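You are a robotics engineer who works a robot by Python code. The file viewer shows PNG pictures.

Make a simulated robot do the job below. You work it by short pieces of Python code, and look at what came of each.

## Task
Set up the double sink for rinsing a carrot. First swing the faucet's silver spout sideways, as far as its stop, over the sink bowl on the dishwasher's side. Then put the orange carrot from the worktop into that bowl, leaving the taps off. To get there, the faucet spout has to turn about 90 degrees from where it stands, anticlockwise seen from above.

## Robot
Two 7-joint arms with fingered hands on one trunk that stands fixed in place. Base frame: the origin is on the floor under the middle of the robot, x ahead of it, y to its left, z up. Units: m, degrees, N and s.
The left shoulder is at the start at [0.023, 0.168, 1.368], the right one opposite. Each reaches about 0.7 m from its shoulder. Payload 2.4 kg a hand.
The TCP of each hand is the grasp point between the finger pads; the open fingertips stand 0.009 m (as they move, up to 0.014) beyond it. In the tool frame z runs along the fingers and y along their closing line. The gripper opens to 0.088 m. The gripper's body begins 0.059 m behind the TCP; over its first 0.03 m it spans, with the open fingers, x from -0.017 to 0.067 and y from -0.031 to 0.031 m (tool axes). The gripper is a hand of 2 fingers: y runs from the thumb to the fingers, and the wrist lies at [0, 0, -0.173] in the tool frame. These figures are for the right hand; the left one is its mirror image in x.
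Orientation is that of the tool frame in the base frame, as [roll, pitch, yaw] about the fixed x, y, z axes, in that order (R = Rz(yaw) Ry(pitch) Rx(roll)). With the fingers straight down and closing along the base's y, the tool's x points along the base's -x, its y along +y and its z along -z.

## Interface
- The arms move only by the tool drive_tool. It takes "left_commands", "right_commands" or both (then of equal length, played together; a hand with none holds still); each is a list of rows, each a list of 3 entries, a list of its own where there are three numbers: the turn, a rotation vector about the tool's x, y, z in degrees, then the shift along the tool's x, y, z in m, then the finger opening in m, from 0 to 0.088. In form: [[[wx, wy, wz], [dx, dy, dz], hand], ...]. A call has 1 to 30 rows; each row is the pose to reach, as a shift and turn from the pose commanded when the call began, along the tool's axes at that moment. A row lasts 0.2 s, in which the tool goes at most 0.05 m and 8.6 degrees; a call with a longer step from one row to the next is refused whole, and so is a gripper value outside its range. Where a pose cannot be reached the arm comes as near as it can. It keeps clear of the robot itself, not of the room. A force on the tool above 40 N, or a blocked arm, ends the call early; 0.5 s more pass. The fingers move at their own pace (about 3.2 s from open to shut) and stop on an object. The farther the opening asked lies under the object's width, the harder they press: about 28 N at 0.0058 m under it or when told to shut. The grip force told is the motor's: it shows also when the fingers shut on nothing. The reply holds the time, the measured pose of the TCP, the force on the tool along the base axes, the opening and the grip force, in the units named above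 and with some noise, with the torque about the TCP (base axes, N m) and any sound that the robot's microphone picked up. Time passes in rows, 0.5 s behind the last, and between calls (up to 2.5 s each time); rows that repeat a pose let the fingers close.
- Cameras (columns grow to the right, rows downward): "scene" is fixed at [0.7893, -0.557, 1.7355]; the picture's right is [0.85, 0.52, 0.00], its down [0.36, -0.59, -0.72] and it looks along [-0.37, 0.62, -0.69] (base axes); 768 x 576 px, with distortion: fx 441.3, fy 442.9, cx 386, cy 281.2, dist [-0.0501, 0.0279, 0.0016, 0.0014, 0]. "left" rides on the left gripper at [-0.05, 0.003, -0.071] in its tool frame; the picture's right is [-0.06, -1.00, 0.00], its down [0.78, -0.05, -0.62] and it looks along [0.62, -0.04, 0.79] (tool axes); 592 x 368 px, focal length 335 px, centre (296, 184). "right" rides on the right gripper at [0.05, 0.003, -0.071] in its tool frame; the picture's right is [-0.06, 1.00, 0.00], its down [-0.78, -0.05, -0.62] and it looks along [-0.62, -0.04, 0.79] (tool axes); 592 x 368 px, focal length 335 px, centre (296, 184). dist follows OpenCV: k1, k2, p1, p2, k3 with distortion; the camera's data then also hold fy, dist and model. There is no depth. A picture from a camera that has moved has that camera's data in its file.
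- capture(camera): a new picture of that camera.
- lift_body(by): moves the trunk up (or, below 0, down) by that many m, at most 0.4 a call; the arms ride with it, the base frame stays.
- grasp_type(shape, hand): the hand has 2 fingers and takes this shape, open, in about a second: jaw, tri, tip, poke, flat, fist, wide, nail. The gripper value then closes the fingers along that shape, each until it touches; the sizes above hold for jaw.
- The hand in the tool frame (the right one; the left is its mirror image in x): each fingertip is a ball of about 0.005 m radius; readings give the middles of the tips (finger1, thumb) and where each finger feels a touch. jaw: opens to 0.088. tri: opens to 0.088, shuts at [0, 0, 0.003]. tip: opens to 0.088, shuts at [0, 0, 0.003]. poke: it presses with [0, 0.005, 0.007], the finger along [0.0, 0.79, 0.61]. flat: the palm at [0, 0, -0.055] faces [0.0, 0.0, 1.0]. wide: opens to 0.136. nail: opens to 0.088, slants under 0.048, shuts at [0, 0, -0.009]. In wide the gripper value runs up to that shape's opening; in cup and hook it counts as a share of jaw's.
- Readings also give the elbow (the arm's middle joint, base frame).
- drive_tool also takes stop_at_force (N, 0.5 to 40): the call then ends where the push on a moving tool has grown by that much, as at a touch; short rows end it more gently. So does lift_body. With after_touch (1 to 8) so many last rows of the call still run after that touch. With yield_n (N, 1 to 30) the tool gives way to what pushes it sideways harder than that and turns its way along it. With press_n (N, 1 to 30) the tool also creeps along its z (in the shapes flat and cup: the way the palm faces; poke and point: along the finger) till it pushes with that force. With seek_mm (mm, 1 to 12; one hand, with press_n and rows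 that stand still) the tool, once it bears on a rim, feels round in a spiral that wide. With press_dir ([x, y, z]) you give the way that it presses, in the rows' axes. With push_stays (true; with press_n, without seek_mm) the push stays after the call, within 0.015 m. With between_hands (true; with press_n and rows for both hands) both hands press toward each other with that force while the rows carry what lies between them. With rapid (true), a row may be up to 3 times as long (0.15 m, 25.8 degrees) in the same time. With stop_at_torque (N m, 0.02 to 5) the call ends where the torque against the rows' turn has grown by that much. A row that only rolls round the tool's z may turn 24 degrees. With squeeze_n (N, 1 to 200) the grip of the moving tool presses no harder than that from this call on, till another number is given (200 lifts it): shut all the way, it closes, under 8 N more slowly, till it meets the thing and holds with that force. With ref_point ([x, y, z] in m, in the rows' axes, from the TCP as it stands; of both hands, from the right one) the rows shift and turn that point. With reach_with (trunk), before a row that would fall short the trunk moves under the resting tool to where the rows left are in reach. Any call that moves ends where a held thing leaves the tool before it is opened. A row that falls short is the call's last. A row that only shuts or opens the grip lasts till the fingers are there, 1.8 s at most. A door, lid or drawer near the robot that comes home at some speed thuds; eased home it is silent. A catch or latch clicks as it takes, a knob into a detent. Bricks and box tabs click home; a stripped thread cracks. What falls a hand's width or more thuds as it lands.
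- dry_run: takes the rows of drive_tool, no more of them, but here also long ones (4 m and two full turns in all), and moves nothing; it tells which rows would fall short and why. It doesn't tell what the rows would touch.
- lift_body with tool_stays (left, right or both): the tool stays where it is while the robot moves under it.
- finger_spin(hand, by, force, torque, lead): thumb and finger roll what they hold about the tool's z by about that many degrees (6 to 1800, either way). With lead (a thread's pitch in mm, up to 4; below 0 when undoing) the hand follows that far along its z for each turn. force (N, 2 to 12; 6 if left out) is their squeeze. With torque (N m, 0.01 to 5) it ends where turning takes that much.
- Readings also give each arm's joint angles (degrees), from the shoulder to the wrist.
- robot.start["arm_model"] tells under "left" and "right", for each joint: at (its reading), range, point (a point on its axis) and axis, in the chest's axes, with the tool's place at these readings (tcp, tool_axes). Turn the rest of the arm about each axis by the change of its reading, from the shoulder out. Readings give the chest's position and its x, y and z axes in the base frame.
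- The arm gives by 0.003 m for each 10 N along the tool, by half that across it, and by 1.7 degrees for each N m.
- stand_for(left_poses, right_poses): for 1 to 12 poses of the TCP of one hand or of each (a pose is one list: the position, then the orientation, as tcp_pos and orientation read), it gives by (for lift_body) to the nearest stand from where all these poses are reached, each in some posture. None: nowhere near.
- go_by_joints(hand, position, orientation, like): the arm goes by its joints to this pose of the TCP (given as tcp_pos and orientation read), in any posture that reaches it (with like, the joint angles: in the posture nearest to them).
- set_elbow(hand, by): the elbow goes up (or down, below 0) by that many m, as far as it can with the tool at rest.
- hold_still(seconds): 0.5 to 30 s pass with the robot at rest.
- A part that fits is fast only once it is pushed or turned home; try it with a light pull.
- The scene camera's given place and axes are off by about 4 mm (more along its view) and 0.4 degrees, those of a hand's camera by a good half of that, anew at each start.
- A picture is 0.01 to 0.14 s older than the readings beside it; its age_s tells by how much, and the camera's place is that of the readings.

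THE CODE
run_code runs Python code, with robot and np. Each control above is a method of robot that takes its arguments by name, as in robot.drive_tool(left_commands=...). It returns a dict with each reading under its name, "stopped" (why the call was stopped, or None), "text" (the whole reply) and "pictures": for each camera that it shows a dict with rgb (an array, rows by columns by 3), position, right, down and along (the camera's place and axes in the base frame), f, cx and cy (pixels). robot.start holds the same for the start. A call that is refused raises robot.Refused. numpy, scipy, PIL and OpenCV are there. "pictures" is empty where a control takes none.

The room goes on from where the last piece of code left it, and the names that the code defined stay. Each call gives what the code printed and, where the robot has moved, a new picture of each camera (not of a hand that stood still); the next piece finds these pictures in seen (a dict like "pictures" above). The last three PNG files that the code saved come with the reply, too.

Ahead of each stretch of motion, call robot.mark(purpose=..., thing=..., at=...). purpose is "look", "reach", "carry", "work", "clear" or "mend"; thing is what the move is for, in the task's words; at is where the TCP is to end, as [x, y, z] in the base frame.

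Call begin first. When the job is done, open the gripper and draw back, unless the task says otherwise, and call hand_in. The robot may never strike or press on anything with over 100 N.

Request:
begin()

```text
The code runs in /workdir/runs/start0.
clock: 0.0
left_tcp_pos: [0.2603, 0.3908, 1.2976]
left_orientation: [-180.0, -0.1, 179.9]
left_force: [0.0, -0.8, 0.2]
left_torque: [-0.01, -0.01, -0.01]
left_opening: 0.0878
left_grasp_force: 0.2
left_shape: jaw
left_fingertips: [[-0.0001, 0.0486, 0.0032], [-0.0007, -0.0501, 0.0033]]
left_joint angles: [-29.2, 85.2, 56.0, 112.0, 96.0, -115.6, 109.9]
left_elbow: [0.0393, 0.4394, 1.3609]
right_tcp_pos: [0.3571, 0.0225, 1.2905]
right_orientation: [-180.0, 0.0, -180.0]
right_force: [-0.4, 0.4, -0.4]
right_torque: [0.0, -0.02, -0.01]
right_opening: 0.0881
right_grasp_force: 0.0
right_shape: jaw
right_fingertips: [[0.0001, 0.0491, 0.0042], [0.0007, -0.0488, 0.0032]]
right_joint angles: [87.2, 12.3, -65.4, 94.9, 88.3, -114.0, -8.6]
right_elbow: [0.2925, -0.2028, 1.3637]
trunk travel left (down, up): [-0.597, 0.253]
chest position: [0.0062, 0.002, 1.3675]
chest axes: [[0.9999, -0.0002, -0.0141], [0.0002, 1.0, -0.0017], [0.0141, 0.0017, 0.9999]]
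at 0 s; pictures: scene, right, left
```

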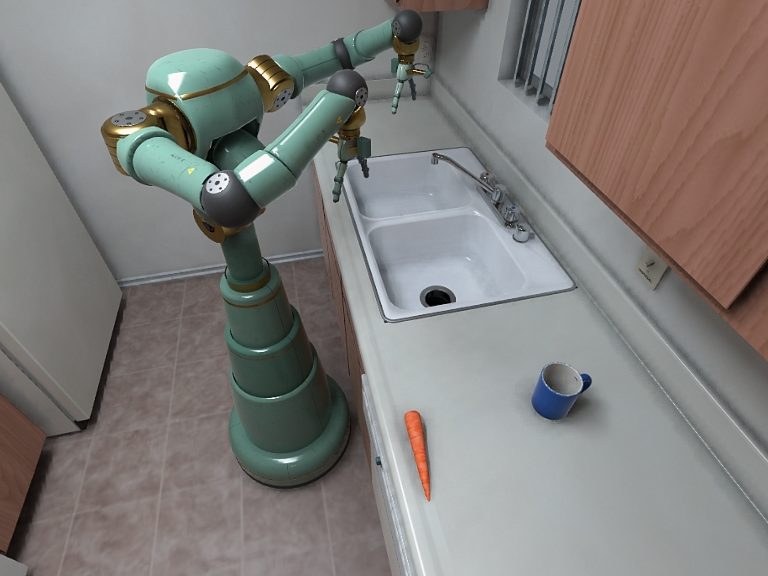

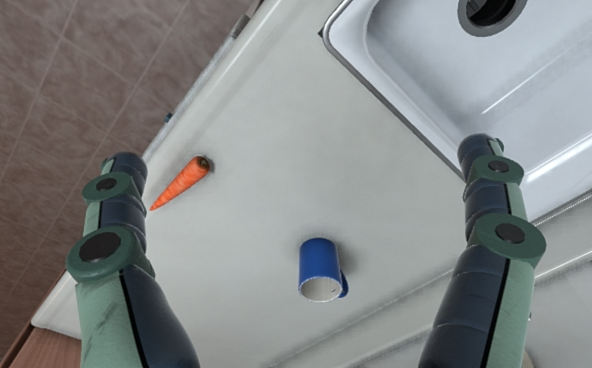

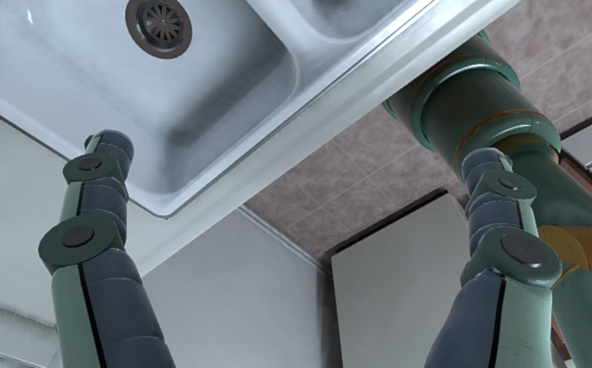

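```python
from PIL import Image
import cv2
S=robot.start
print(S.keys())
for k,p in S['pictures'].items():
    print(k,{a:b for a,b in p.items() if a!='rgb'})
print(S['arm_model'])
im=Image.fromarray(S['pictures']['scene']['rgb'])
im.crop((400,120,600,280)).resize((1200,960),Image.BICUBIC).save('a.png')
im.crop((300,300,620,576)).resize((1280,1104),Image.BICUBIC).save('b.png')
im.resize((1536,1152),Image.BICUBIC).save('c.png')
```

```text
dict_keys(['stopped', 'text', 'clock', 'left_tcp_pos', 'left_orientation', 'left_force', 'left_torque', 'left_opening', 'left_grasp_force', 'left_shape', 'left_fingertips', 'left_joint angles', 'left_elbow', 'right_tcp_pos', 'right_orientation', 'right_force', 'right_torque', 'right_opening', 'right_grasp_force', 'right_shape', 'right_fingertips', 'right_joint angles', 'right_elbow', 'trunk travel left (down, up)', 'chest position', 'chest axes', 'pictures', 'arm_model'])
scene {'position': array([ 0.7893, -0.557 ,  1.7355]), 'right': array([0.8543, 0.5198, 0.    ]), 'down': array([ 0.3601, -0.5918, -0.7212]), 'along': array([-0.3748,  0.6161, -0.6928]), 'f': 441.3, 'cx': 386.0, 'cy': 281.2, 'fy': 442.9, 'dist': array([-0.0501,  0.0279,  0.0016,  0.0014,  0.    ]), 'model': 'radial', 'age_s': 0.025}
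right {'position': array([0.3067, 0.0267, 1.3621]), 'right': array([ 0.0597,  0.9982, -0.0015]), 'down': array([ 0.7848, -0.0459,  0.618 ]), 'along': array([ 0.6168, -0.0381, -0.7862]), 'f': 334.6, 'cx': 296.0, 'cy': 184.0, 'age_s': 0.026}
left {'position': array([0.3101, 0.3926, 1.3669]), 'right': array([ 6.120e-02, -9.981e-01,  1.000e-04]), 'down': array([-0.7828, -0.048 ,  0.6204]), 'along': array([-0.6192, -0.0381, -0.7843]), 'f': 334.6, 'cx': 296.0, 'cy': 184.0, 'age_s': 0.03}
{'left': {'at': [-29.21, 85.18, 56.02, 111.98, 96.04, -115.63, 109.94], 'range': [[-66.0, 170.0], [-23.0, 147.0], [-147.0, 147.0], [2.0, 144.0], [-164.0, 164.0], [-115.0, 115.0], [-172.0, 172.0]], 'point': [[0.0163, 0.1014, 0.0005], [0.0163, 0.1655, 0.0006], [0.013, 0.2464, -0.0052], [0.0297, 0.4369, -0.0064], [0.1049, 0.4383, 0.032], [0.2476, 0.3859, 0.1075], [0.2485, 0.386, 0.0525]], 'axis': [[0.0, -1.0, -0.0017], [0.8741, 0.0008, -0.4857], [0.0409, -0.9966, 0.0718], [0.4544, -0.0455, -0.8897], [-0.8405, 0.309, -0.445], [-0.3414, -0.9399, -0.0079], [-0.0158, -0.0027, 0.9999]], 'slides': [False, False, False, False, False, False, False], 'tcp': [0.2503, 0.3863, -0.0656], 'tool_axes': [[-0.9999, 0.0004, -0.0158], [0.0003, 1.0, 0.0027], [0.0158, 0.0027, -0.9999]]}, 'right': {'at': [87.17, 12.34, -65.41, 94.88, 88.31, -113.99, -8.59], 'range': [[-66.0, 170.0], [-23.0, 147.0], [-147.0, 147.0], [2.0, 144.0], [-164.0, 164.0], [-115.0, 115.0], [-172.0, 172.0]], 'point': [[0.0163, -0.106, 0.0002], [0.0163, -0.1701, 0.0001], [0.0955, -0.1874, -0.0037], [0.286, -0.2035, -0.0012], [0.3236, -0.1352, 0.0313], [0.3456, 0.018, 0.101], [0.3465, 0.0181, 0.046]], 'axis': [[0.0, -1.0, -0.0017], [-0.0467, 0.0017, -0.9989], [0.9758, -0.2136, -0.046], [-0.0463, -0.4081, 0.9118], [0.1298, 0.9026, 0.4105], [0.9887,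 -0.1493, 0.0158], [0.0163, 0.002, -0.9999]], 'slides': [False, False, False, False, False, False, False], 'tcp': [0.3484, 0.0183, -0.0721], 'tool_axes': [[-0.9999, -0.0001, -0.0163], [-0.0002, 1.0, 0.0019], [0.0163, 0.002, -0.9999]]}}
at 0 s; pictures: a.png, b.png, c.png
```

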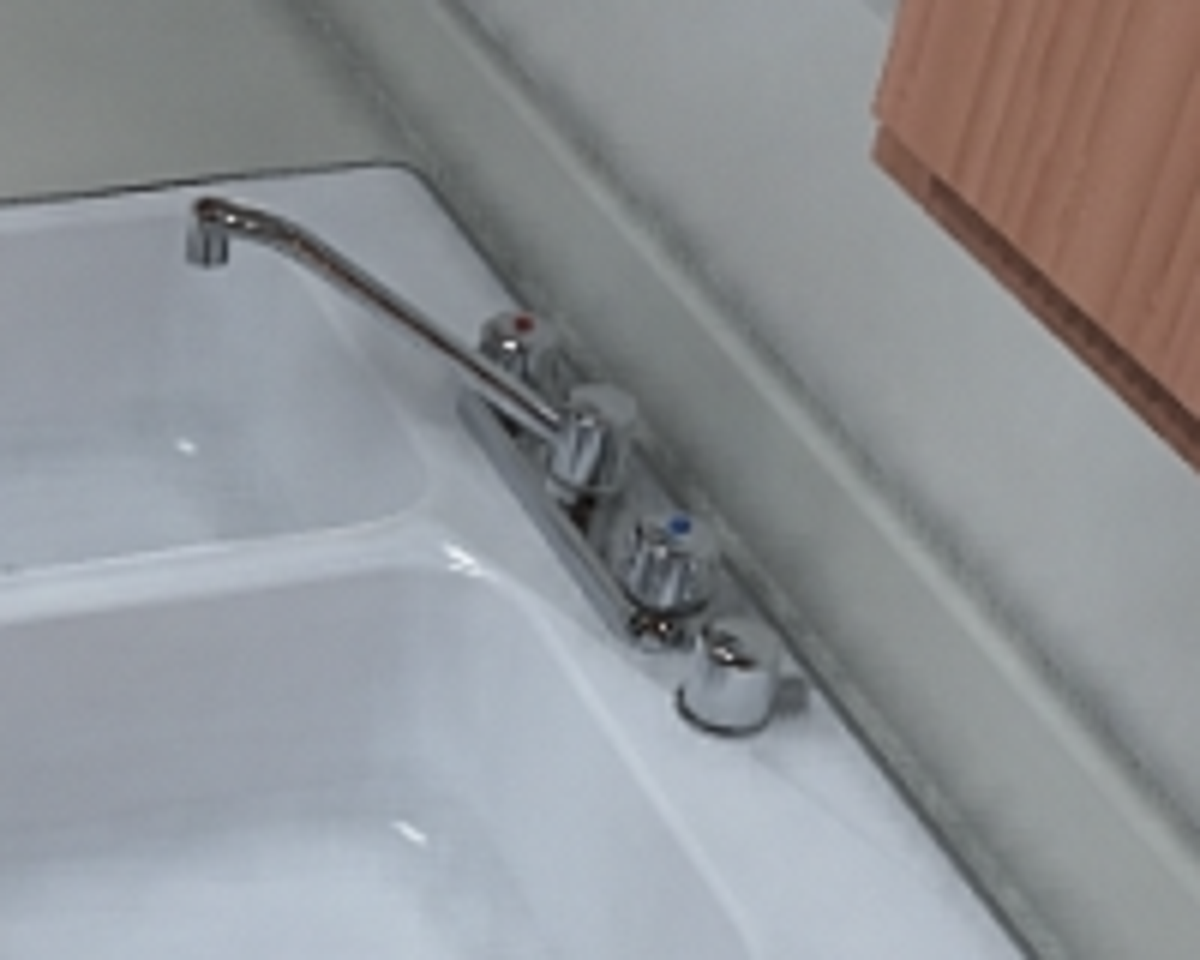

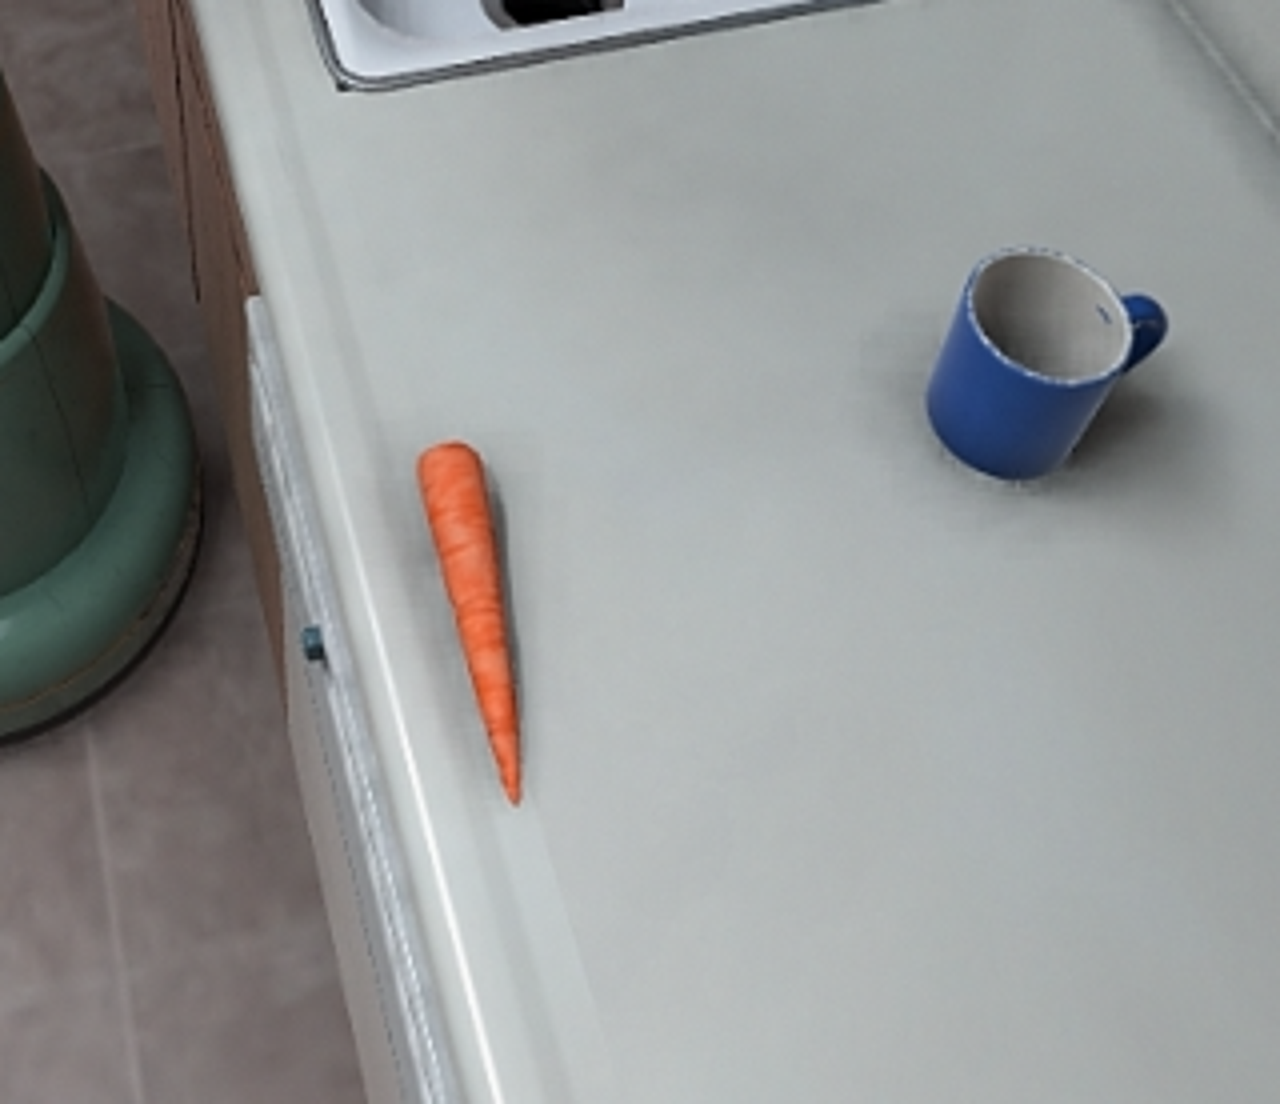

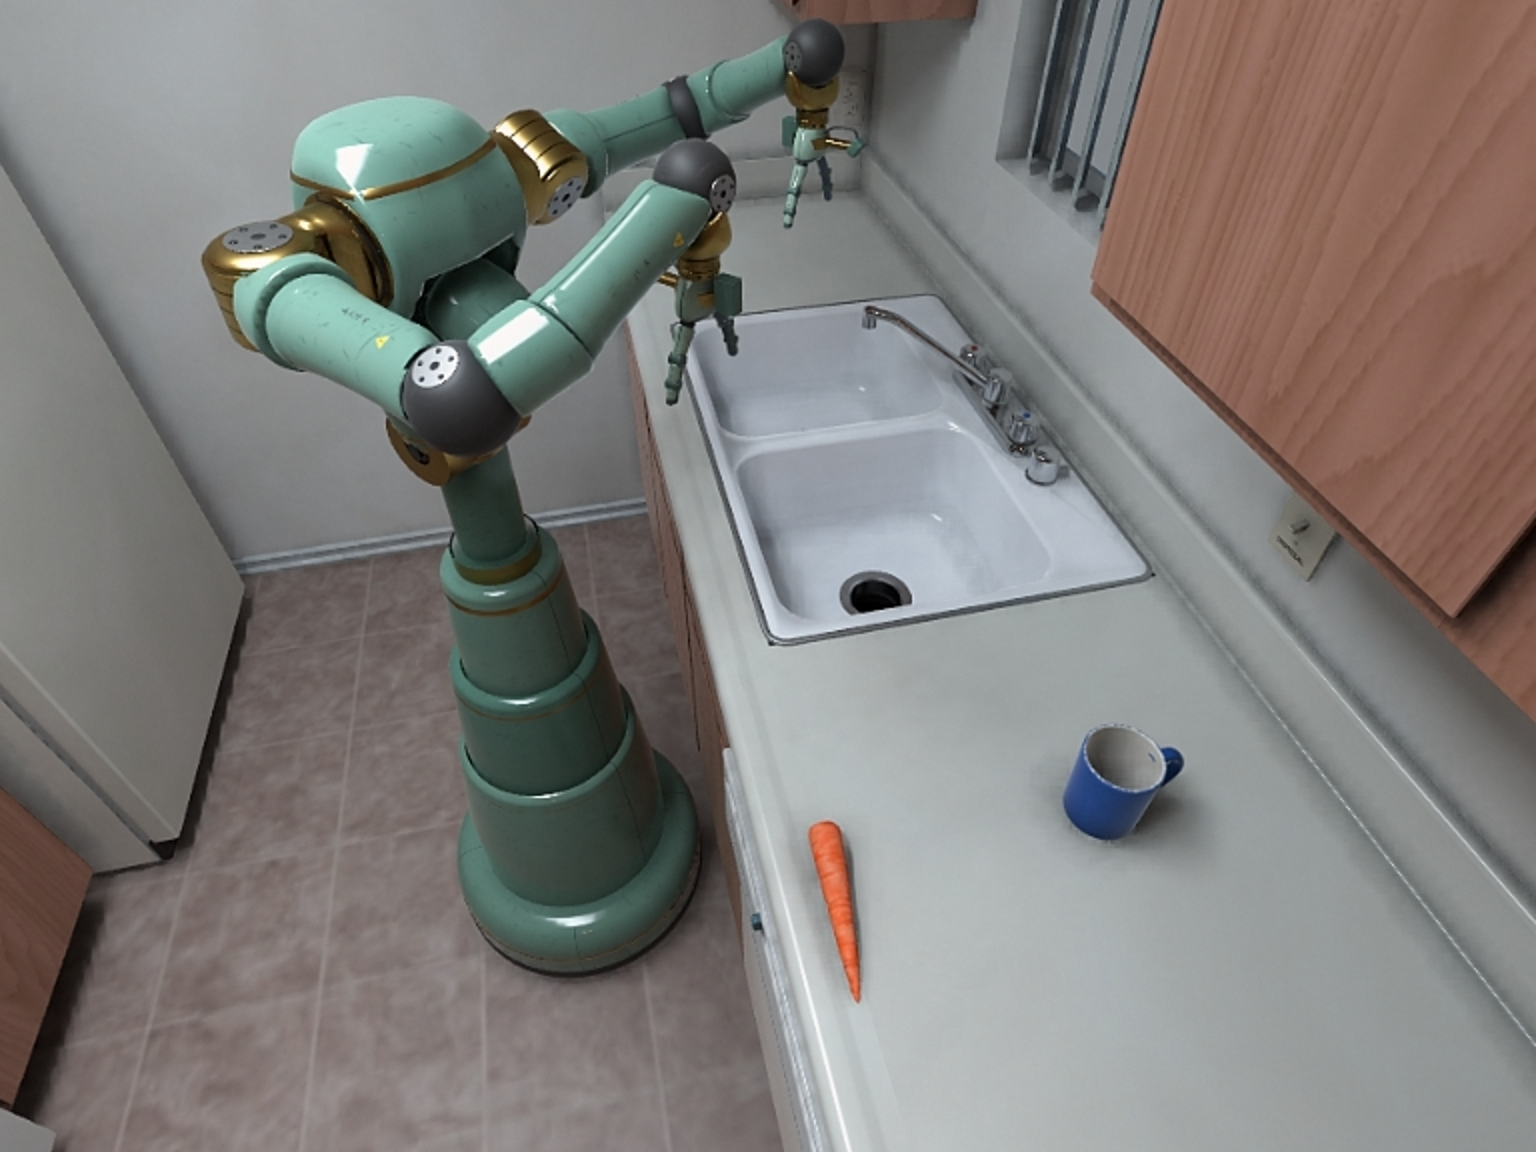

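```python
from scipy.spatial.transform import Rotation as Rot
np.set_printoptions(precision=4,suppress=True)
def ray(p,u,v):
    if 'dist' in p:
        K=np.array([[p['f'],0,p['cx']],[0,p['fy'],p['cy']],[0,0,1]])
        x,y=cv2.undistortPoints(np.array([[[u,v]]],float),K,np.array(p['dist']))[0,0]
    else:
        x=(u-p['cx'])/p['f'];y=(v-p['cy'])/p['f']
    d=x*np.array(p['right'])+y*np.array(p['down'])+np.array(p['along'])
    return np.array(p['position']),d/np.linalg.norm(d)
def onz(p,u,v,z):
    o,d=ray(p,u,v);return o+d*(z-o[2])/d[2]
def tri(obs):
    A=np.zeros((3,3));b=np.zeros(3);rs=[ray(*o) for o in obs]
    for o,d in rs:
        M=np.eye(3)-np.outer(d,d);A+=M;b+=M@o
    X=np.linalg.solve(A,b)
    return X,[round(float(np.linalg.norm(np.cross(X-o,d))),4) for o,d in rs]
def proj(p,X):
    q=np.array(X)-p['position']
    c=np.array([q@p['right'],q@p['down'],q@p['along']])
    if 'dist' in p:
        K=np.array([[p['f'],0,p['cx']],[0,p['fy'],p['cy']],[0,0,1]])
        return cv2.projectPoints(c[None],np.zeros(3),np.zeros(3),K,np.array(p['dist']))[0][0,0]
    return np.array([p['cx']+p['f']*c[0]/c[2],p['cy']+p['f']*c[1]/c[2]])
def crop(p,box,s,name):
    Image.fromarray(p['rgb']).crop(box).resize(((box[2]-box[0])*s,(box[3]-box[1])*s),Image.BICUBIC).save(name)
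sc,r0,l0=[S['pictures'][k] for k in('scene','right','left')]
print('tip',tri([(sc,428.5,500.5),(r0,149.5,210)]))
print('corner',tri([(sc,385,322),(r0,319,33)]))
print('drain',tri([(sc,437.5,297),(r0,492,3)]))
print('carrot top',tri([(sc,412,414),(r0,203,162)]))
print('mug',tri([(sc,562,379),(r0,320.5,289)]))
crop(r0,(0,0,592,368),2,'a.png');crop(l0,(0,0,592,368),2,'b.png');crop(r0,(120,120,260,240),8,'c.png')
```

```text
tip (array([ 0.7026, -0.266 ,  0.9126]), [0.0015, 0.0015])
corner (array([0.4184, 0.0481, 0.9158]), [0.0001, 0.0001])
drain (array([0.4306, 0.3377, 0.7537]), [0.001, 0.001])
carrot top (array([ 0.5968, -0.1389,  0.9247]), [0.0003, 0.0003])
mug (array([0.8309, 0.0387, 1.0036]), [0.0006, 0.0006])
at 0 s; pictures: a.png, b.png, c.png
```

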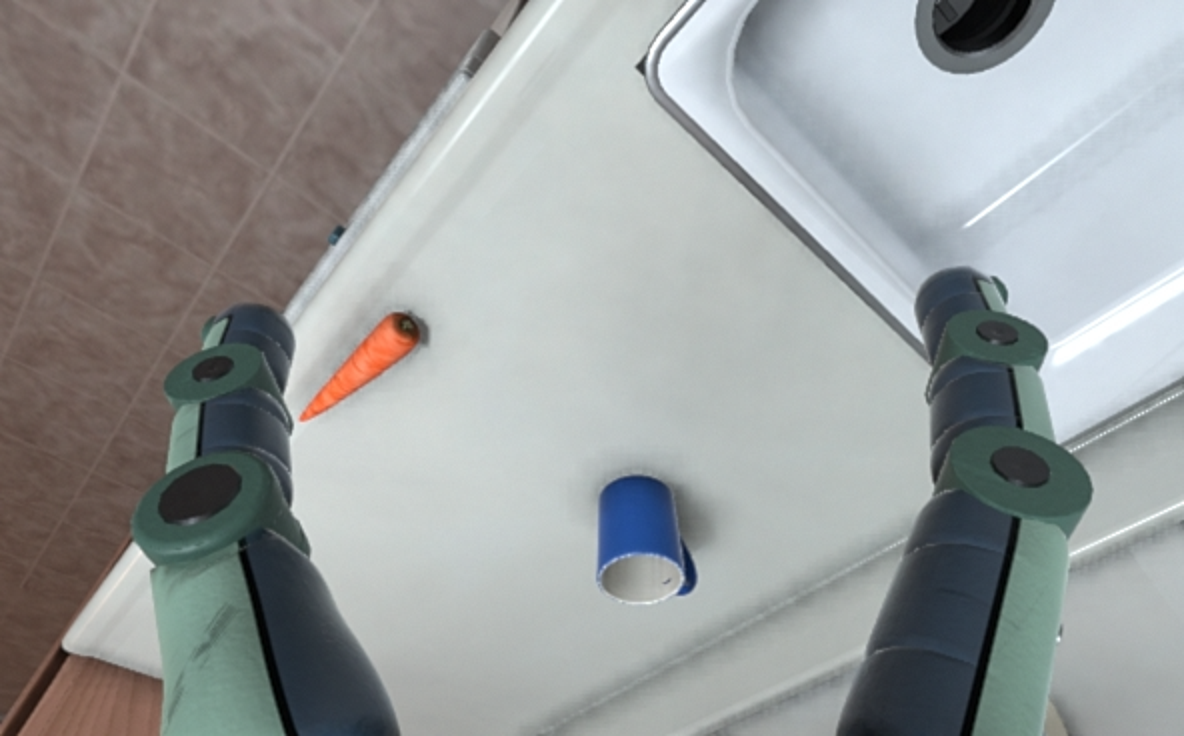

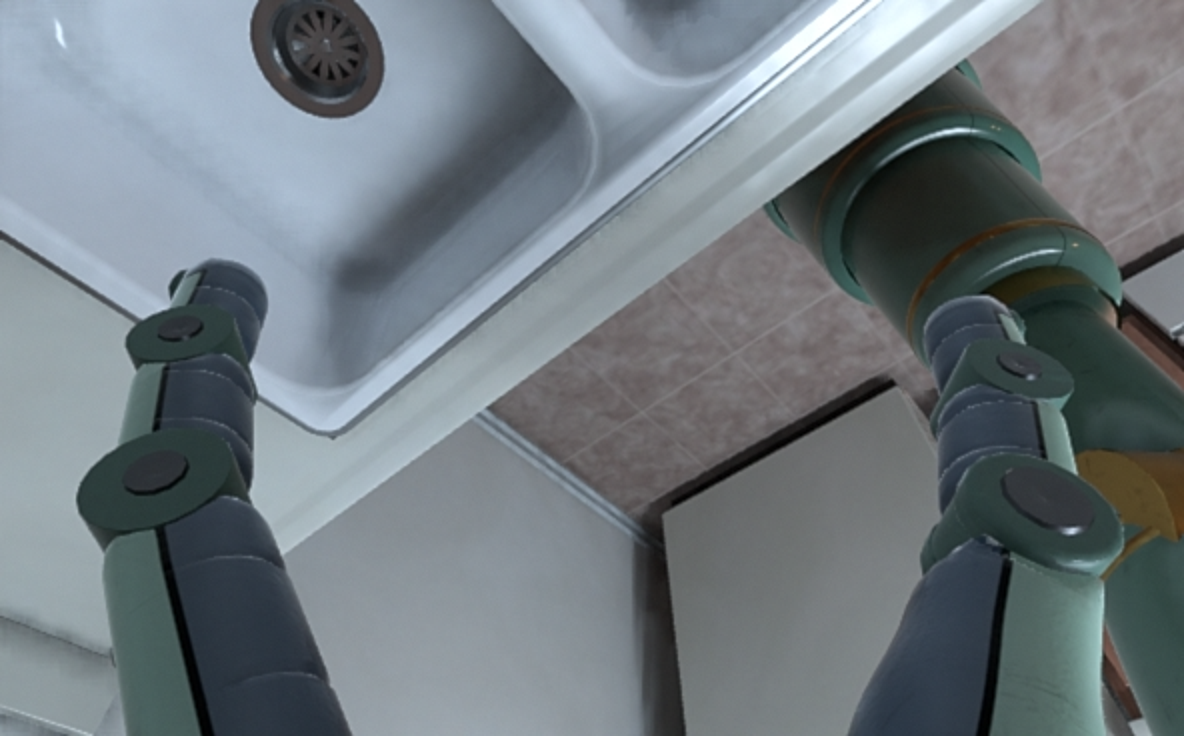

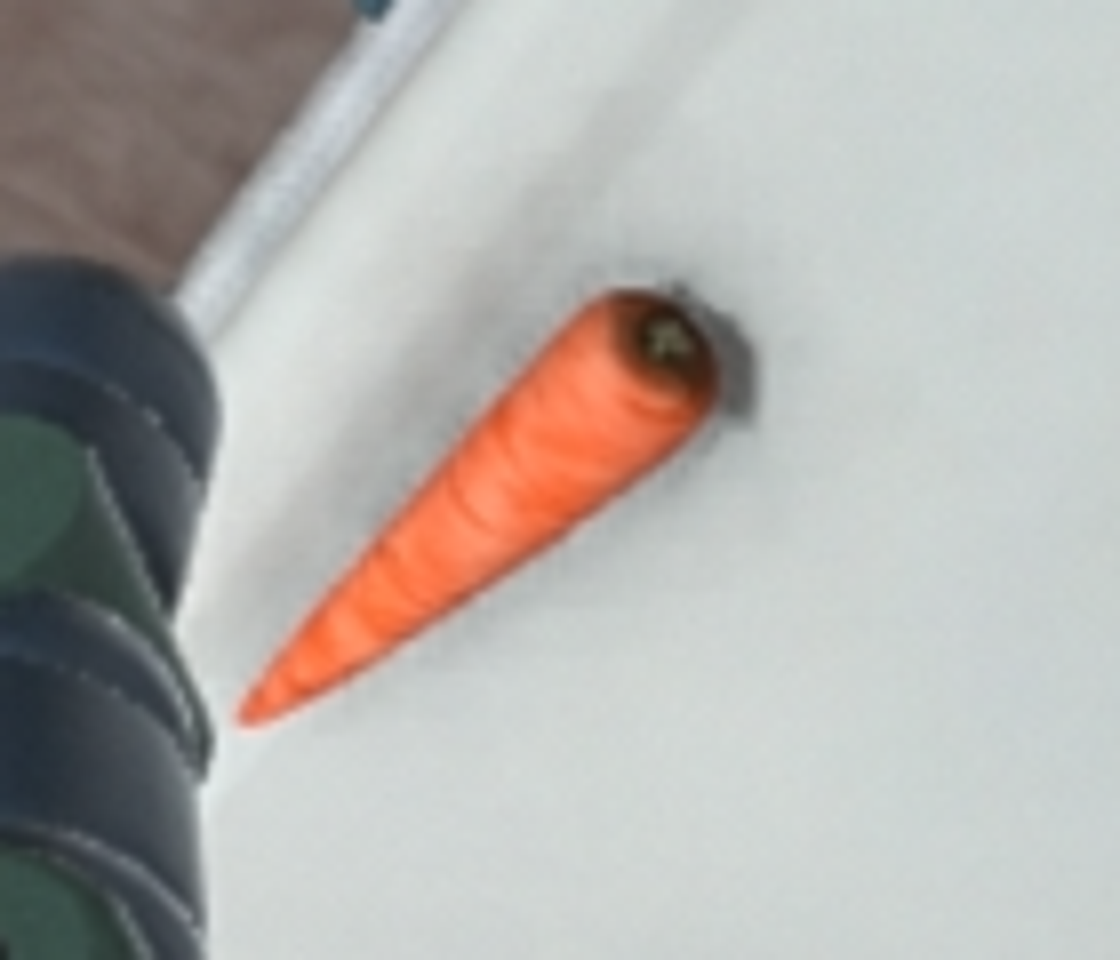

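```python
Z=0.914
cs={'fr':(385,322),'br':(577.5,287.5),'bl':(468,146.5)}
C={k:onz(sc,*v,Z) for k,v in cs.items()};C['fl']=onz(l0,166,219,Z)
print(C)
for a,b in(('fr','br'),('br','bl'),('fl','bl'),('fr','fl')):
    d=C[b]-C[a];print(a,b,np.linalg.norm(d),np.degrees(np.arctan2(d[1],d[0])))
def A(u,v): return (400+u/6-0.5,120+v/6-0.5)
n=C['br']-C['fr'];n/=np.linalg.norm(n);t=np.cross([0,0,1],n)
def loc(X): return np.array([(X-C['fr'])@n,(X-C['fr'])@t,X[2]])
for k in C: print(k,loc(C[k]))
for nm,uv in dict(hubtop=(603,403),hubbase=(580,490),red=(523,324),blue=(680,526),tipbot=(207,260),tiptop=(210,208),root=(562,428),bend=(285,232),airgap=(722,712)).items():
    print(nm)
    for z in(0.92,0.95,0.98,1.0,1.02,1.05,1.08,1.11):
        X=onz(sc,*A(*uv),z);print('  ',X,loc(X))
```

```text
{'fr': array([0.4175, 0.0494, 0.914 ]), 'br': array([0.7933, 0.4187, 0.914 ]), 'bl': array([0.2227, 1.0002, 0.914 ]), 'fl': array([-0.1462,  0.6096,  0.914 ])}
fr br 0.5269344448460984 44.506809071418004
br bl 0.8147262346942322 134.4631544001401
fl bl 0.537276229927652 46.64092882601306
fr fl 0.7947734549812308 135.1807554498678
fr [0.    0.    0.914]
br [0.5269 0.     0.914 ]
bl [0.5276 0.8147 0.914 ]
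fl [-0.0093  0.7947  0.914 ]
hubtop
   [0.44   0.7742 0.92  ] [0.5241 0.5012 0.92  ]
   [0.4528 0.7253 0.95  ] [0.499  0.4573 0.95  ]
   [0.4657 0.6763 0.98  ] [0.4738 0.4134 0.98  ]
   [0.4743 0.6436 1.    ] [0.457  0.3841 1.    ]
   [0.4828 0.611  1.02  ] [0.4403 0.3548 1.02  ]
   [0.4957 0.562  1.05  ] [0.4151 0.3108 1.05  ]
   [0.5085 0.513  1.08  ] [0.3899 0.2669 1.08  ]
   [0.5214 0.4641 1.11  ] [0.3648 0.223  1.11  ]
hubbase
   [0.4611 0.6825 0.92  ] [0.4749 0.421  0.92  ]
   [0.4731 0.6369 0.95  ] [0.4515 0.38   0.95  ]
   [0.4852 0.5913 0.98  ] [0.4282 0.3391 0.98  ]
   [0.4933 0.5609 1.    ] [0.4126 0.3117 1.    ]
   [0.5013 0.5305 1.02  ] [0.397  0.2844 1.02  ]
   [0.5134 0.4849 1.05  ] [0.3737 0.2434 1.05  ]
   [0.5255 0.4393 1.08  ] [0.3503 0.2025 1.08  ]
   [0.5375 0.3937 1.11  ] [0.327  0.1615 1.11  ]
red
   [0.3674 0.8329 0.92  ] [0.5135 0.5939 0.92  ]
   [0.383  0.7818 0.95  ] [0.4888 0.5466 0.95  ]
   [0.3985 0.7307 0.98  ] [0.464  0.4992 0.98  ]
   [0.4088 0.6966 1.    ] [0.4475 0.4677 1.    ]
   [0.4192 0.6625 1.02  ] [0.431  0.4361 1.02  ]
   [0.4347 0.6113 1.05  ] [0.4062 0.3888 1.05  ]
   [0.4502 0.5602 1.08  ] [0.3814 0.3414 1.08  ]
   [0.4657 0.5091 1.11  ] [0.3566 0.2941 1.11  ]
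blue
   [0.52   0.6783 0.92  ] [0.5139 0.3767 0.92  ]
   [0.5299 0.6328 0.95  ] [0.4891 0.3373 0.95  ]
   [0.5398 0.5874 0.98  ] [0.4643 0.298  0.98  ]
   [0.5464 0.5571 1.    ] [0.4478 0.2718 1.    ]
   [0.553  0.5268 1.02  ] [0.4313 0.2455 1.02  ]
   [0.5629 0.4813 1.05  ] [0.4065 0.2062 1.05  ]
   [0.5728 0.4359 1.08  ] [0.3817 0.1668 1.08  ]
   [0.5827 0.3905 1.11  ] [0.3569 0.1275 1.11  ]
tipbot
   [0.1712 0.8022 0.92  ] [0.352  0.7096 0.92  ]
   [0.1939 0.7522 0.95  ] [0.3332 0.658  0.95  ]
   [0.2167 0.7022 0.98  ] [0.3144 0.6064 0.98  ]
   [0.2318 0.6689 1.    ] [0.3018 0.572  1.    ]
   [0.247  0.6355 1.02  ] [0.2892 0.5376 1.02  ]
   [0.2697 0.5855 1.05  ] [0.2704 0.486  1.05  ]
   [0.2925 0.5355 1.08  ] [0.2516 0.4344 1.08  ]
   [0.3152 0.4855 1.11  ] [0.2327 0.3828 1.11  ]
tiptop
   [0.1426 0.8631 0.92  ] [0.3744 0.7731 0.92  ]
   [0.1664 0.8109 0.95  ] [0.3547 0.7191 0.95  ]
   [0.1902 0.7586 0.98  ] [0.335  0.6652 0.98  ]
   [0.2061 0.7238 1.    ] [0.3219 0.6292 1.    ]
   [0.2219 0.689  1.02  ] [0.3088 0.5933 1.02  ]
   [0.2457 0.6367 1.05  ] [0.2892 0.5393 1.05  ]
   [0.2695 0.5845 1.08  ] [0.2695 0.4854 1.08  ]
   [0.2933 0.5322 1.11  ] [0.2499 0.4315 1.11  ]
root
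   [0.4295 0.7367 0.92  ] [0.4904 0.4818 0.92  ]
   [0.4428 0.6891 0.95  ] [0.4664 0.4385 0.95  ]
   [0.456  0.6415 0.98  ] [0.4425 0.3953 0.98  ]
   [0.4648 0.6098 1.    ] [0.4266 0.3665 1.    ]
   [0.4737 0.578  1.02  ] [0.4106 0.3377 1.02  ]
   [0.4869 0.5304 1.05  ] [0.3867 0.2945 1.05  ]
   [0.5001 0.4829 1.08  ] [0.3628 0.2513 1.08  ]
   [0.5134 0.4353 1.11  ] [0.3388 0.208  1.11  ]
bend
   [0.197  0.8598 0.92  ] [0.4109 0.7326 0.92  ]
   [0.2188 0.8077 0.95  ] [0.3899 0.6801 0.95  ]
   [0.2406 0.7556 0.98  ] [0.3689 0.6277 0.98  ]
   [0.2551 0.7208 1.    ] [0.3549 0.5927 1.    ]
   [0.2697 0.6861 1.02  ] [0.3409 0.5578 1.02  ]
   [0.2914 0.634  1.05  ] [0.3199 0.5053 1.05  ]
   [0.3132 0.5818 1.08  ] [0.2989 0.4529 1.08  ]
   [0.335  0.5297 1.11  ] [0.2779 0.4004 1.11  ]
airgap
   [0.5928 0.5335 0.92  ] [0.4644 0.2224 0.92  ]
   [0.6001 0.4934 0.95  ] [0.4415 0.1888 0.95  ]
   [0.6073 0.4533 0.98  ] [0.4185 0.1551 0.98  ]
   [0.6121 0.4266 1.    ] [0.4032 0.1326 1.    ]
   [0.6169 0.3998 1.02  ] [0.3879 0.1102 1.02  ]
   [0.6242 0.3597 1.05  ] [0.3649 0.0765 1.05  ]
   [0.6314 0.3196 1.08  ] [0.3419 0.0428 1.08  ]
   [0.6386 0.2795 1.11  ] [0.319  0.0091 1.11  ]
at 0 s; pictures: none, as the robot has not moved
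```

```python
def Rz(a): return Rot.from_euler('z',a,degrees=True).as_matrix()
def Ry(a): return Rot.from_euler('y',a,degrees=True).as_matrix()
def Rx(a): return Rot.from_euler('x',a,degrees=True).as_matrix()
R0=np.diag([-1.,1,-1])
def ori(yaw,tilt,side=0): return Rz(yaw)@Rx(side)@Ry(-tilt)@R0   # fingers lean toward heading yaw
def pose(p,R): return list(map(float,p))+list(map(float,Rot.from_matrix(R).as_euler('xyz',degrees=True)))
print(ori(0,30)[:,2])
PV=np.array([0.470,0.660])
def sp(a,r,z): return np.array([PV[0]-r*np.cos(np.radians(a)),PV[1]-r*np.sin(np.radians(a)),z])
for tilt in(0,20,35,50,65):
    r=robot.stand_for(left_poses=[pose(sp(a,0.2,1.03),ori(a,tilt)) for a in(0,15,45,75,90,105)])
    print('spout',tilt,r['text'])
for tilt in(0,15,30,45):
    r=robot.stand_for(right_poses=[pose([0.635,-0.185,0.925],ori(-50,tilt))])
    print('carrot',tilt,r['text'])
for side in(15,30):
  for tilt in(0,15,30,45):
    r=robot.stand_for(right_poses=[pose([0.635,-0.185,0.925],ori(-50,tilt,side))])
    print('carrot',tilt,side,r['text'])
for tilt in(0,15,30,45):
    r=robot.stand_for(right_poses=[pose([0.43,0.24,0.775],ori(45,tilt))])
    print('bowl',tilt,r['text'])
```

```text
[ 0.5    0.    -0.866]
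spout 0 by: None
spout 20 by: None
spout 35 by: None
spout 50 by: None
spout 65 by: None
carrot 0 by: None
carrot 15 by: None
carrot 30 by: None
carrot 45 by: None
carrot 0 15 by: None
carrot 15 15 by: None
carrot 30 15 by: -0.4
carrot 45 15 by: -0.4
carrot 0 30 by: None
carrot 15 30 by: -0.4
carrot 30 30 by: -0.4
carrot 45 30 by: -0.4
bowl 0 by: None
bowl 15 by: None
bowl 30 by: -0.5
bowl 45 by: -0.5
at 0 s; pictures: scene
```

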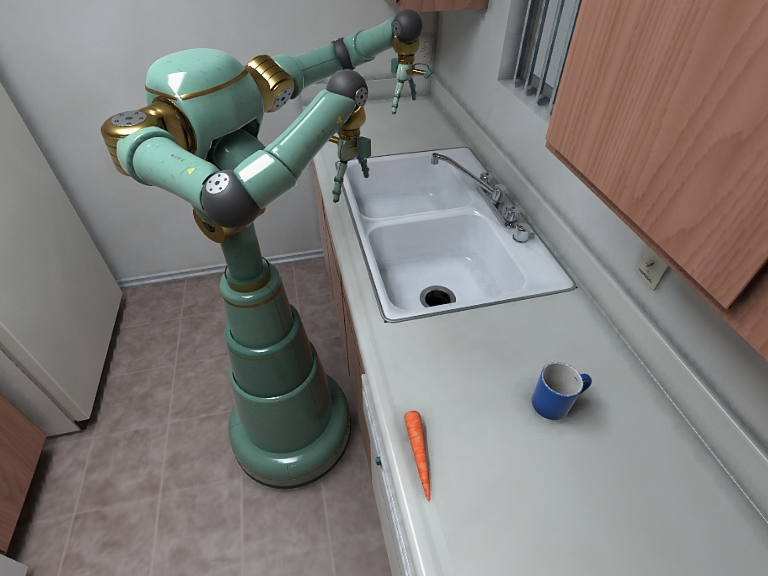

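```python
from scipy.optimize import least_squares
AM=S['arm_model']
def fk(h,q,cp=None,cR=None,pts=False):
    m=AM[h];R=np.eye(3);T=np.zeros(3);P=[]
    for i in range(7):
        p=np.array(m['point'][i]);a=np.array(m['axis'][i]);a=a/np.linalg.norm(a)
        P.append(R@p+T)
        Ri=Rot.from_rotvec(a*np.radians(q[i]-m['at'][i])).as_matrix()
        T=T+R@(p-Ri@p);R=R@Ri
    tp=R@np.array(m['tcp'])+T;tR=R@np.array(m['tool_axes']).T
    if cp is not None:
        tp=cp+cR@tp;tR=cR@tR;P=[cp+cR@x for x in P]
    return (tp,tR,np.array(P)) if pts else (tp,tR)
cp0=np.array(S['chest position']);cR0=np.array(S['chest axes']).T
for h in('left','right'):
    tp,tR,P=fk(h,S[h+'_joint angles'],cp0,cR0,True);print(tp,tR,P,np.linalg.norm(P[3]-P[1]),np.linalg.norm(P[5]-P[3]),np.linalg.norm(tp-P[5]))
import time
t0=time.time()
for z in(1.37,1.2,1.1,1.0,0.9,0.8,0.7,0.6):
    lo,hi=0.5,1.1;b=None
    for i in range(6):
        m=(lo+hi)/2
        r=robot.stand_for(right_poses=[pose([m,-0.168,z],ori(0,90))])
        if r['by'] is None: hi=m
        else: lo=m;b=r['by']
    print(z,lo,b,time.time()-t0)
```

```text
[0.2558 0.3881 1.2977] [[-1.      0.0014  0.0023]
 [ 0.0015  1.      0.0019]
 [-0.0022  0.0019 -1.    ]] [[0.0225 0.1034 1.3676]
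 [0.0225 0.1675 1.3676]
 [0.0192 0.2484 1.3617]
 [0.0359 0.4389 1.36  ]
 [0.1117 0.4403 1.3973]
 [0.2554 0.3879 1.4709]
 [0.2556 0.3879 1.4159]] 0.27182144705927475 0.2511055788088651 0.17312166547991575
[0.3534 0.0203 1.2907] [[-1.     -0.0011  0.003 ]
 [-0.001   1.      0.0003]
 [-0.003   0.0002 -1.    ]] [[ 0.0225 -0.104   1.3677]
 [ 0.0225 -0.1681  1.3677]
 [ 0.1016 -0.1854  1.3628]
 [ 0.2921 -0.2014  1.3628]
 [ 0.3301 -0.133   1.3946]
 [ 0.3529  0.0203  1.4638]
 [ 0.3531  0.0203  1.4088]] 0.2717624530712917 0.25111783721212916 0.17312305249202567
solution.py:74: UserWarning: Gimbal lock detected. Setting third angle to zero since it is not possible to uniquely determine all angles.
1.37 0.6875 0.0 0.40546607971191406
1.2 0.696875 -0.2 0.805933952331543
1.1 0.7156250000000001 -0.3 1.189002513885498
1.0 0.7343750000000001 -0.4 1.5627772808074951
0.9 0.753125 -0.5 1.9504852294921875
0.8 0.753125 -0.5 2.3193111419677734
0.7 0.7250000000000001 -0.5 2.7166683673858643
0.6 0.678125 -0.5 3.1009714603424072
at 0 s; pictures: scene
```

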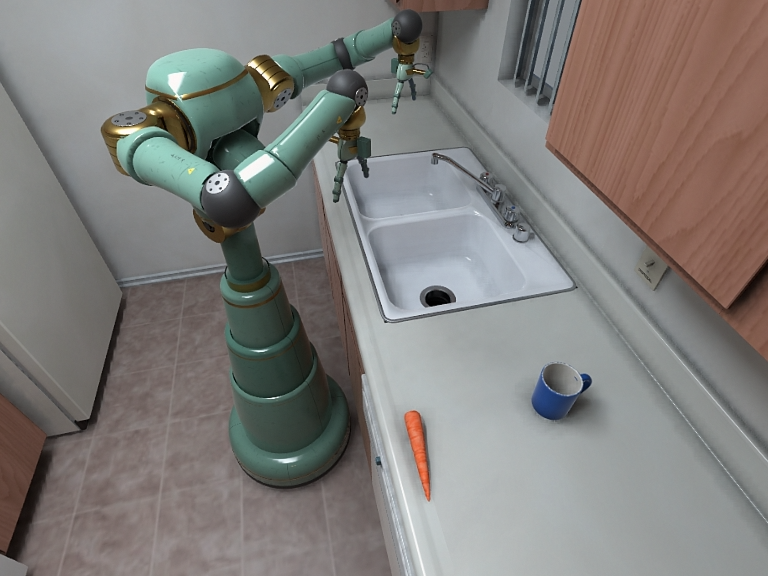

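```python
import warnings;warnings.filterwarnings('ignore')
from scipy.spatial.transform import Slerp
for z in(1.3,1.37,1.42):
    print(z,'R cab',loc(onz(sc,546,146,z)),'L cab',loc(onz(sc,487,8,z)),loc(onz(sc,395,11,z)))
print('counter edge',loc(onz(sc,364,373,0.905)),loc(onz(sc,325,213,0.905)))
print('rim inner',[loc(onz(sc,u/2,v/2,0.92)) for u,v in((737,475),(760,560),(782,605),(815,620),(950,598),(1030,583),(1050,560),(1000,485),(940,428),(850,442),(760,455))])
last=S
def cur(h):
    return np.array(last[h+'_tcp_pos']),Rot.from_euler('xyz',last[h+'_orientation'],degrees=True).as_matrix()
CMD={h:cur(h) for h in('left','right')}
def torows(h,path,base=None):
    p0,Rb=base if base is not None else CMD[h]
    return [[list(map(float,np.degrees(Rot.from_matrix(Rb.T@R).as_rotvec()))),list(map(float,Rb.T@(np.array(p)-p0))),float(g)] for p,R,g in path]
def seg(p0,Ra,p1,Rb,g0,g1,N,ease=True):
    sl=Slerp([0,1],Rot.from_matrix([Ra,Rb]));out=[]
    for i in range(1,N+1):
        s=i/N
        if ease: s=0.5*s+0.5*(3*s*s-2*s**3)
        out.append((np.array(p0)+(np.array(p1)-np.array(p0))*s,sl(min(s,1)).as_matrix(),g0+(g1-g0)*s))
    return out
p1=np.array([0.25,0.61,1.32]);R1=ori(15,50)
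path=seg(*CMD['left'],p1,R1,0.088,0.06,9)
print(robot.dry_run(left_commands=torows('left',path))['text'])
ext=[(sp(a,0.2,1.03+0.2),Rz(a)@ori(12,45),0.06) for a in range(0,106,15)]
r=robot.dry_run(left_commands=torows('left',path+ext));print(r)
```

```text
1.3 R cab [0.3677 0.0729 1.3   ] L cab [0.7331 1.2617 1.3   ] [0.3428 1.2942 1.3   ]
1.37 R cab [ 0.2829 -0.0502  1.37  ] L cab [0.5895 0.9475 1.37  ] [0.262  0.9748 1.37  ]
1.42 R cab [ 0.2223 -0.1382  1.42  ] L cab [0.487  0.7231 1.42  ] [0.2042 0.7466 1.42  ]
counter edge [-0.078  -0.1277  0.905 ] [-0.0828  0.5041  0.905 ]
rim inner [array([0.0258, 0.3275, 0.92  ]), array([0.0192, 0.1416, 0.92  ]), array([0.0284, 0.0548, 0.92  ]), array([0.0625, 0.0204, 0.92  ]), array([0.241 , 0.0176, 0.92  ]), array([0.3531, 0.0191, 0.92  ]), array([0.3982, 0.0531, 0.92  ]), array([0.398 , 0.2167, 0.92  ]), array([0.3638, 0.3719, 0.92  ]), array([0.2135, 0.3682, 0.92  ]), array([0.0698, 0.3675, 0.92  ])]
every row is in reach
left fingertips at the last pose, as now bent (base frame): [[0.237, 0.656, 1.318], [0.263, 0.561, 1.318]]
{'stopped': None, 'text': 'left hand would fall short: row 17 (row 17: joint 7 at its end (1 is at the shoulder); short by 0.039 m and 12.0 degrees; no clear posture reaches the last pose from here; with reach_with the robot looks for a place from which the rows are in reach)\nleft fingertips at the last pose, as now bent (base frame): [[0.475, 0.445, 1.229], [0.563, 0.49, 1.229]]', 'left hand would fall short': 'row 17 (row 17: joint 7 at its end (1 is at the shoulder); short by 0.039 m and 12.0 degrees; no clear posture reaches the last pose from here; with reach_with the robot looks for a place from which the rows are in reach)', 'left fingertips at the last pose, as now bent (base frame)': [[0.475, 0.445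, 1.229], [0.563, 0.49, 1.229]], 'pictures': {}}
at 0 s; pictures: scene
```

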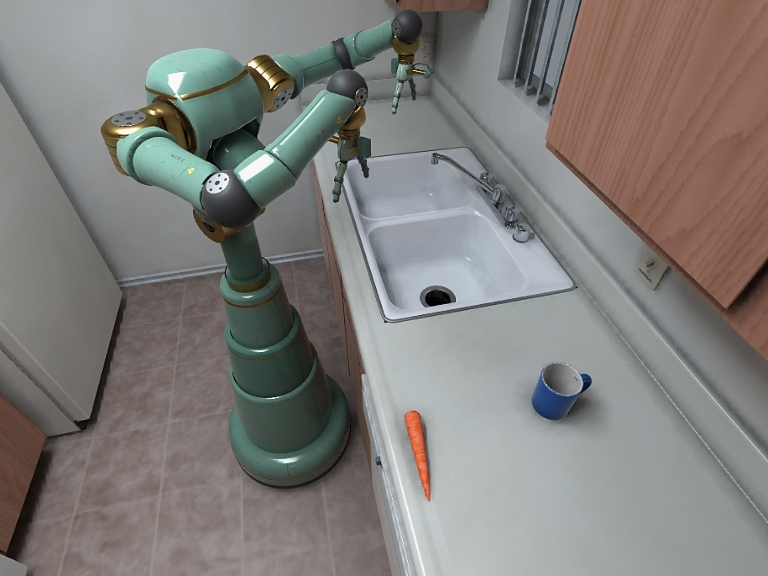

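```python
def show(r,hs=('left','right')):
    print('stopped',r['stopped'],'clock',r.get('clock'))
    for k,v in r.items():
        if k in('text','pictures','stopped','clock'): continue
        if any(k.startswith(h+'_') for h in hs) or not(k.startswith('left_') or k.startswith('right_')): print(' ',k,v)
def go(h,path,**kw):
    global last
    r=robot.drive_tool(**{h+'_commands':torows(h,path)},**kw);last=r
    CMD[h]=(np.array(path[-1][0]),path[-1][1]) if r['stopped'] is None else cur(h)
    show(r,(h,));return r
p1=np.array([0.25,0.62,1.32]);R1=ori(12,48)
path=seg(*CMD['left'],p1,R1,0.088,0.06,8)
d=robot.dry_run(left_commands=torows('left',path))['text'];print(d)
if d.startswith('every'):
    robot.mark(purpose='reach',thing="faucet's silver spout",at=list(p1))
    go('left',path)
```

```text
every row is in reach
left fingertips at the last pose, as now bent (base frame): [[0.239, 0.667, 1.318], [0.26, 0.57, 1.318]]
stopped None clock 2.8
  left_tcp_pos [0.2471, 0.6198, 1.3213]
  left_orientation [-180.0, 48.1, -167.9]
  left_force [0.3, -1.0, -0.3]
  left_torque [0.0, 0.01, -0.01]
  left_opening 0.0614
  left_grasp_force 0.0
  left_shape jaw
  left_fingertips [[-0.0002, 0.0363, 0.0039], [0.0005, -0.0356, 0.0036]]
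  left_joint angles [-20.0, 66.8, 76.2, 78.2, 73.1, -89.3, 63.5]
  left_elbow [0.0002, 0.4273, 1.2892]
  left joints allow a turn about the tool's z of [230.0, -110.0]
  trunk travel left (down, up) [-0.597, 0.253]
  chest position [0.0056, 0.0025, 1.3681]
  chest axes [[0.9999, 0.0, -0.0137], [0.0, 1.0, -0.002], [0.0137, 0.002, 0.9999]]
at 3 s; pictures: scene, left
```

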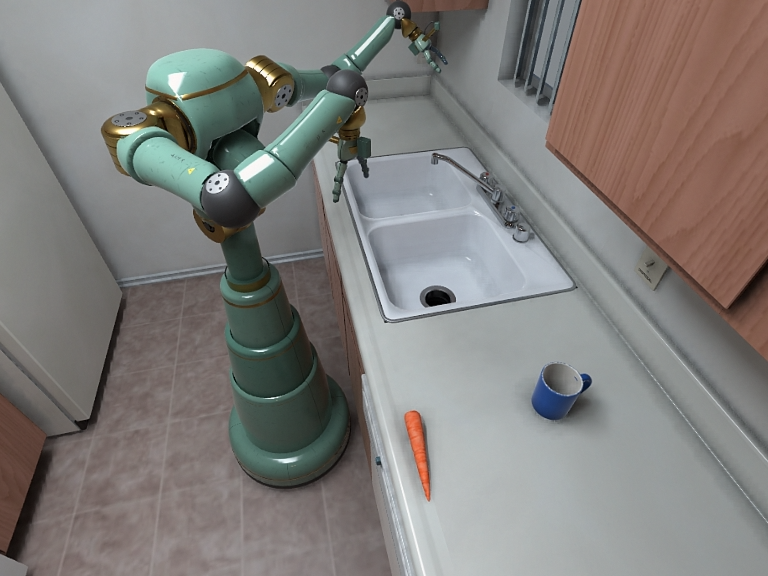

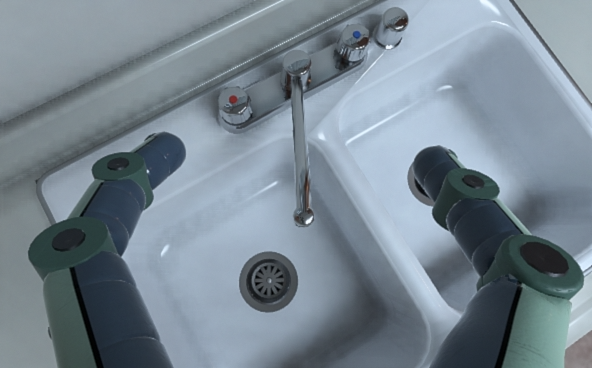

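```python
l1=seen['left'];sc1=seen['scene']
crop(l1,(200,0,430,240),5,'a.png')
def A(u,v): return (400+(u+.5)/6-0.5,120+(v+.5)/6-0.5)
for nm,a,b in(('red',(523,324),(233,99)),('blue',(680,526),(356.5,34)),('hubtop',(603,403),(296,60)),('tiptop',(210,212),(303.5,217))):
    X,e=tri([(sc,*A(*a)),(l1,*b)]);print(nm,X,e,loc(X))
```

```text
red [0.3979 0.7276 0.9801] [0.002, 0.002] [0.4614 0.4975 0.9801]
blue [0.5392 0.5873 0.9789] [0.0011, 0.0011] [0.4638 0.2984 0.9789]
hubtop [0.4698 0.6589 0.9898] [0.0009, 0.0009] [0.4646 0.3981 0.9898]
tiptop [0.2607 0.6009 1.0676] [0.0016, 0.0016] [0.2748 0.5033 1.0676]
at 3 s; pictures: a.png
```

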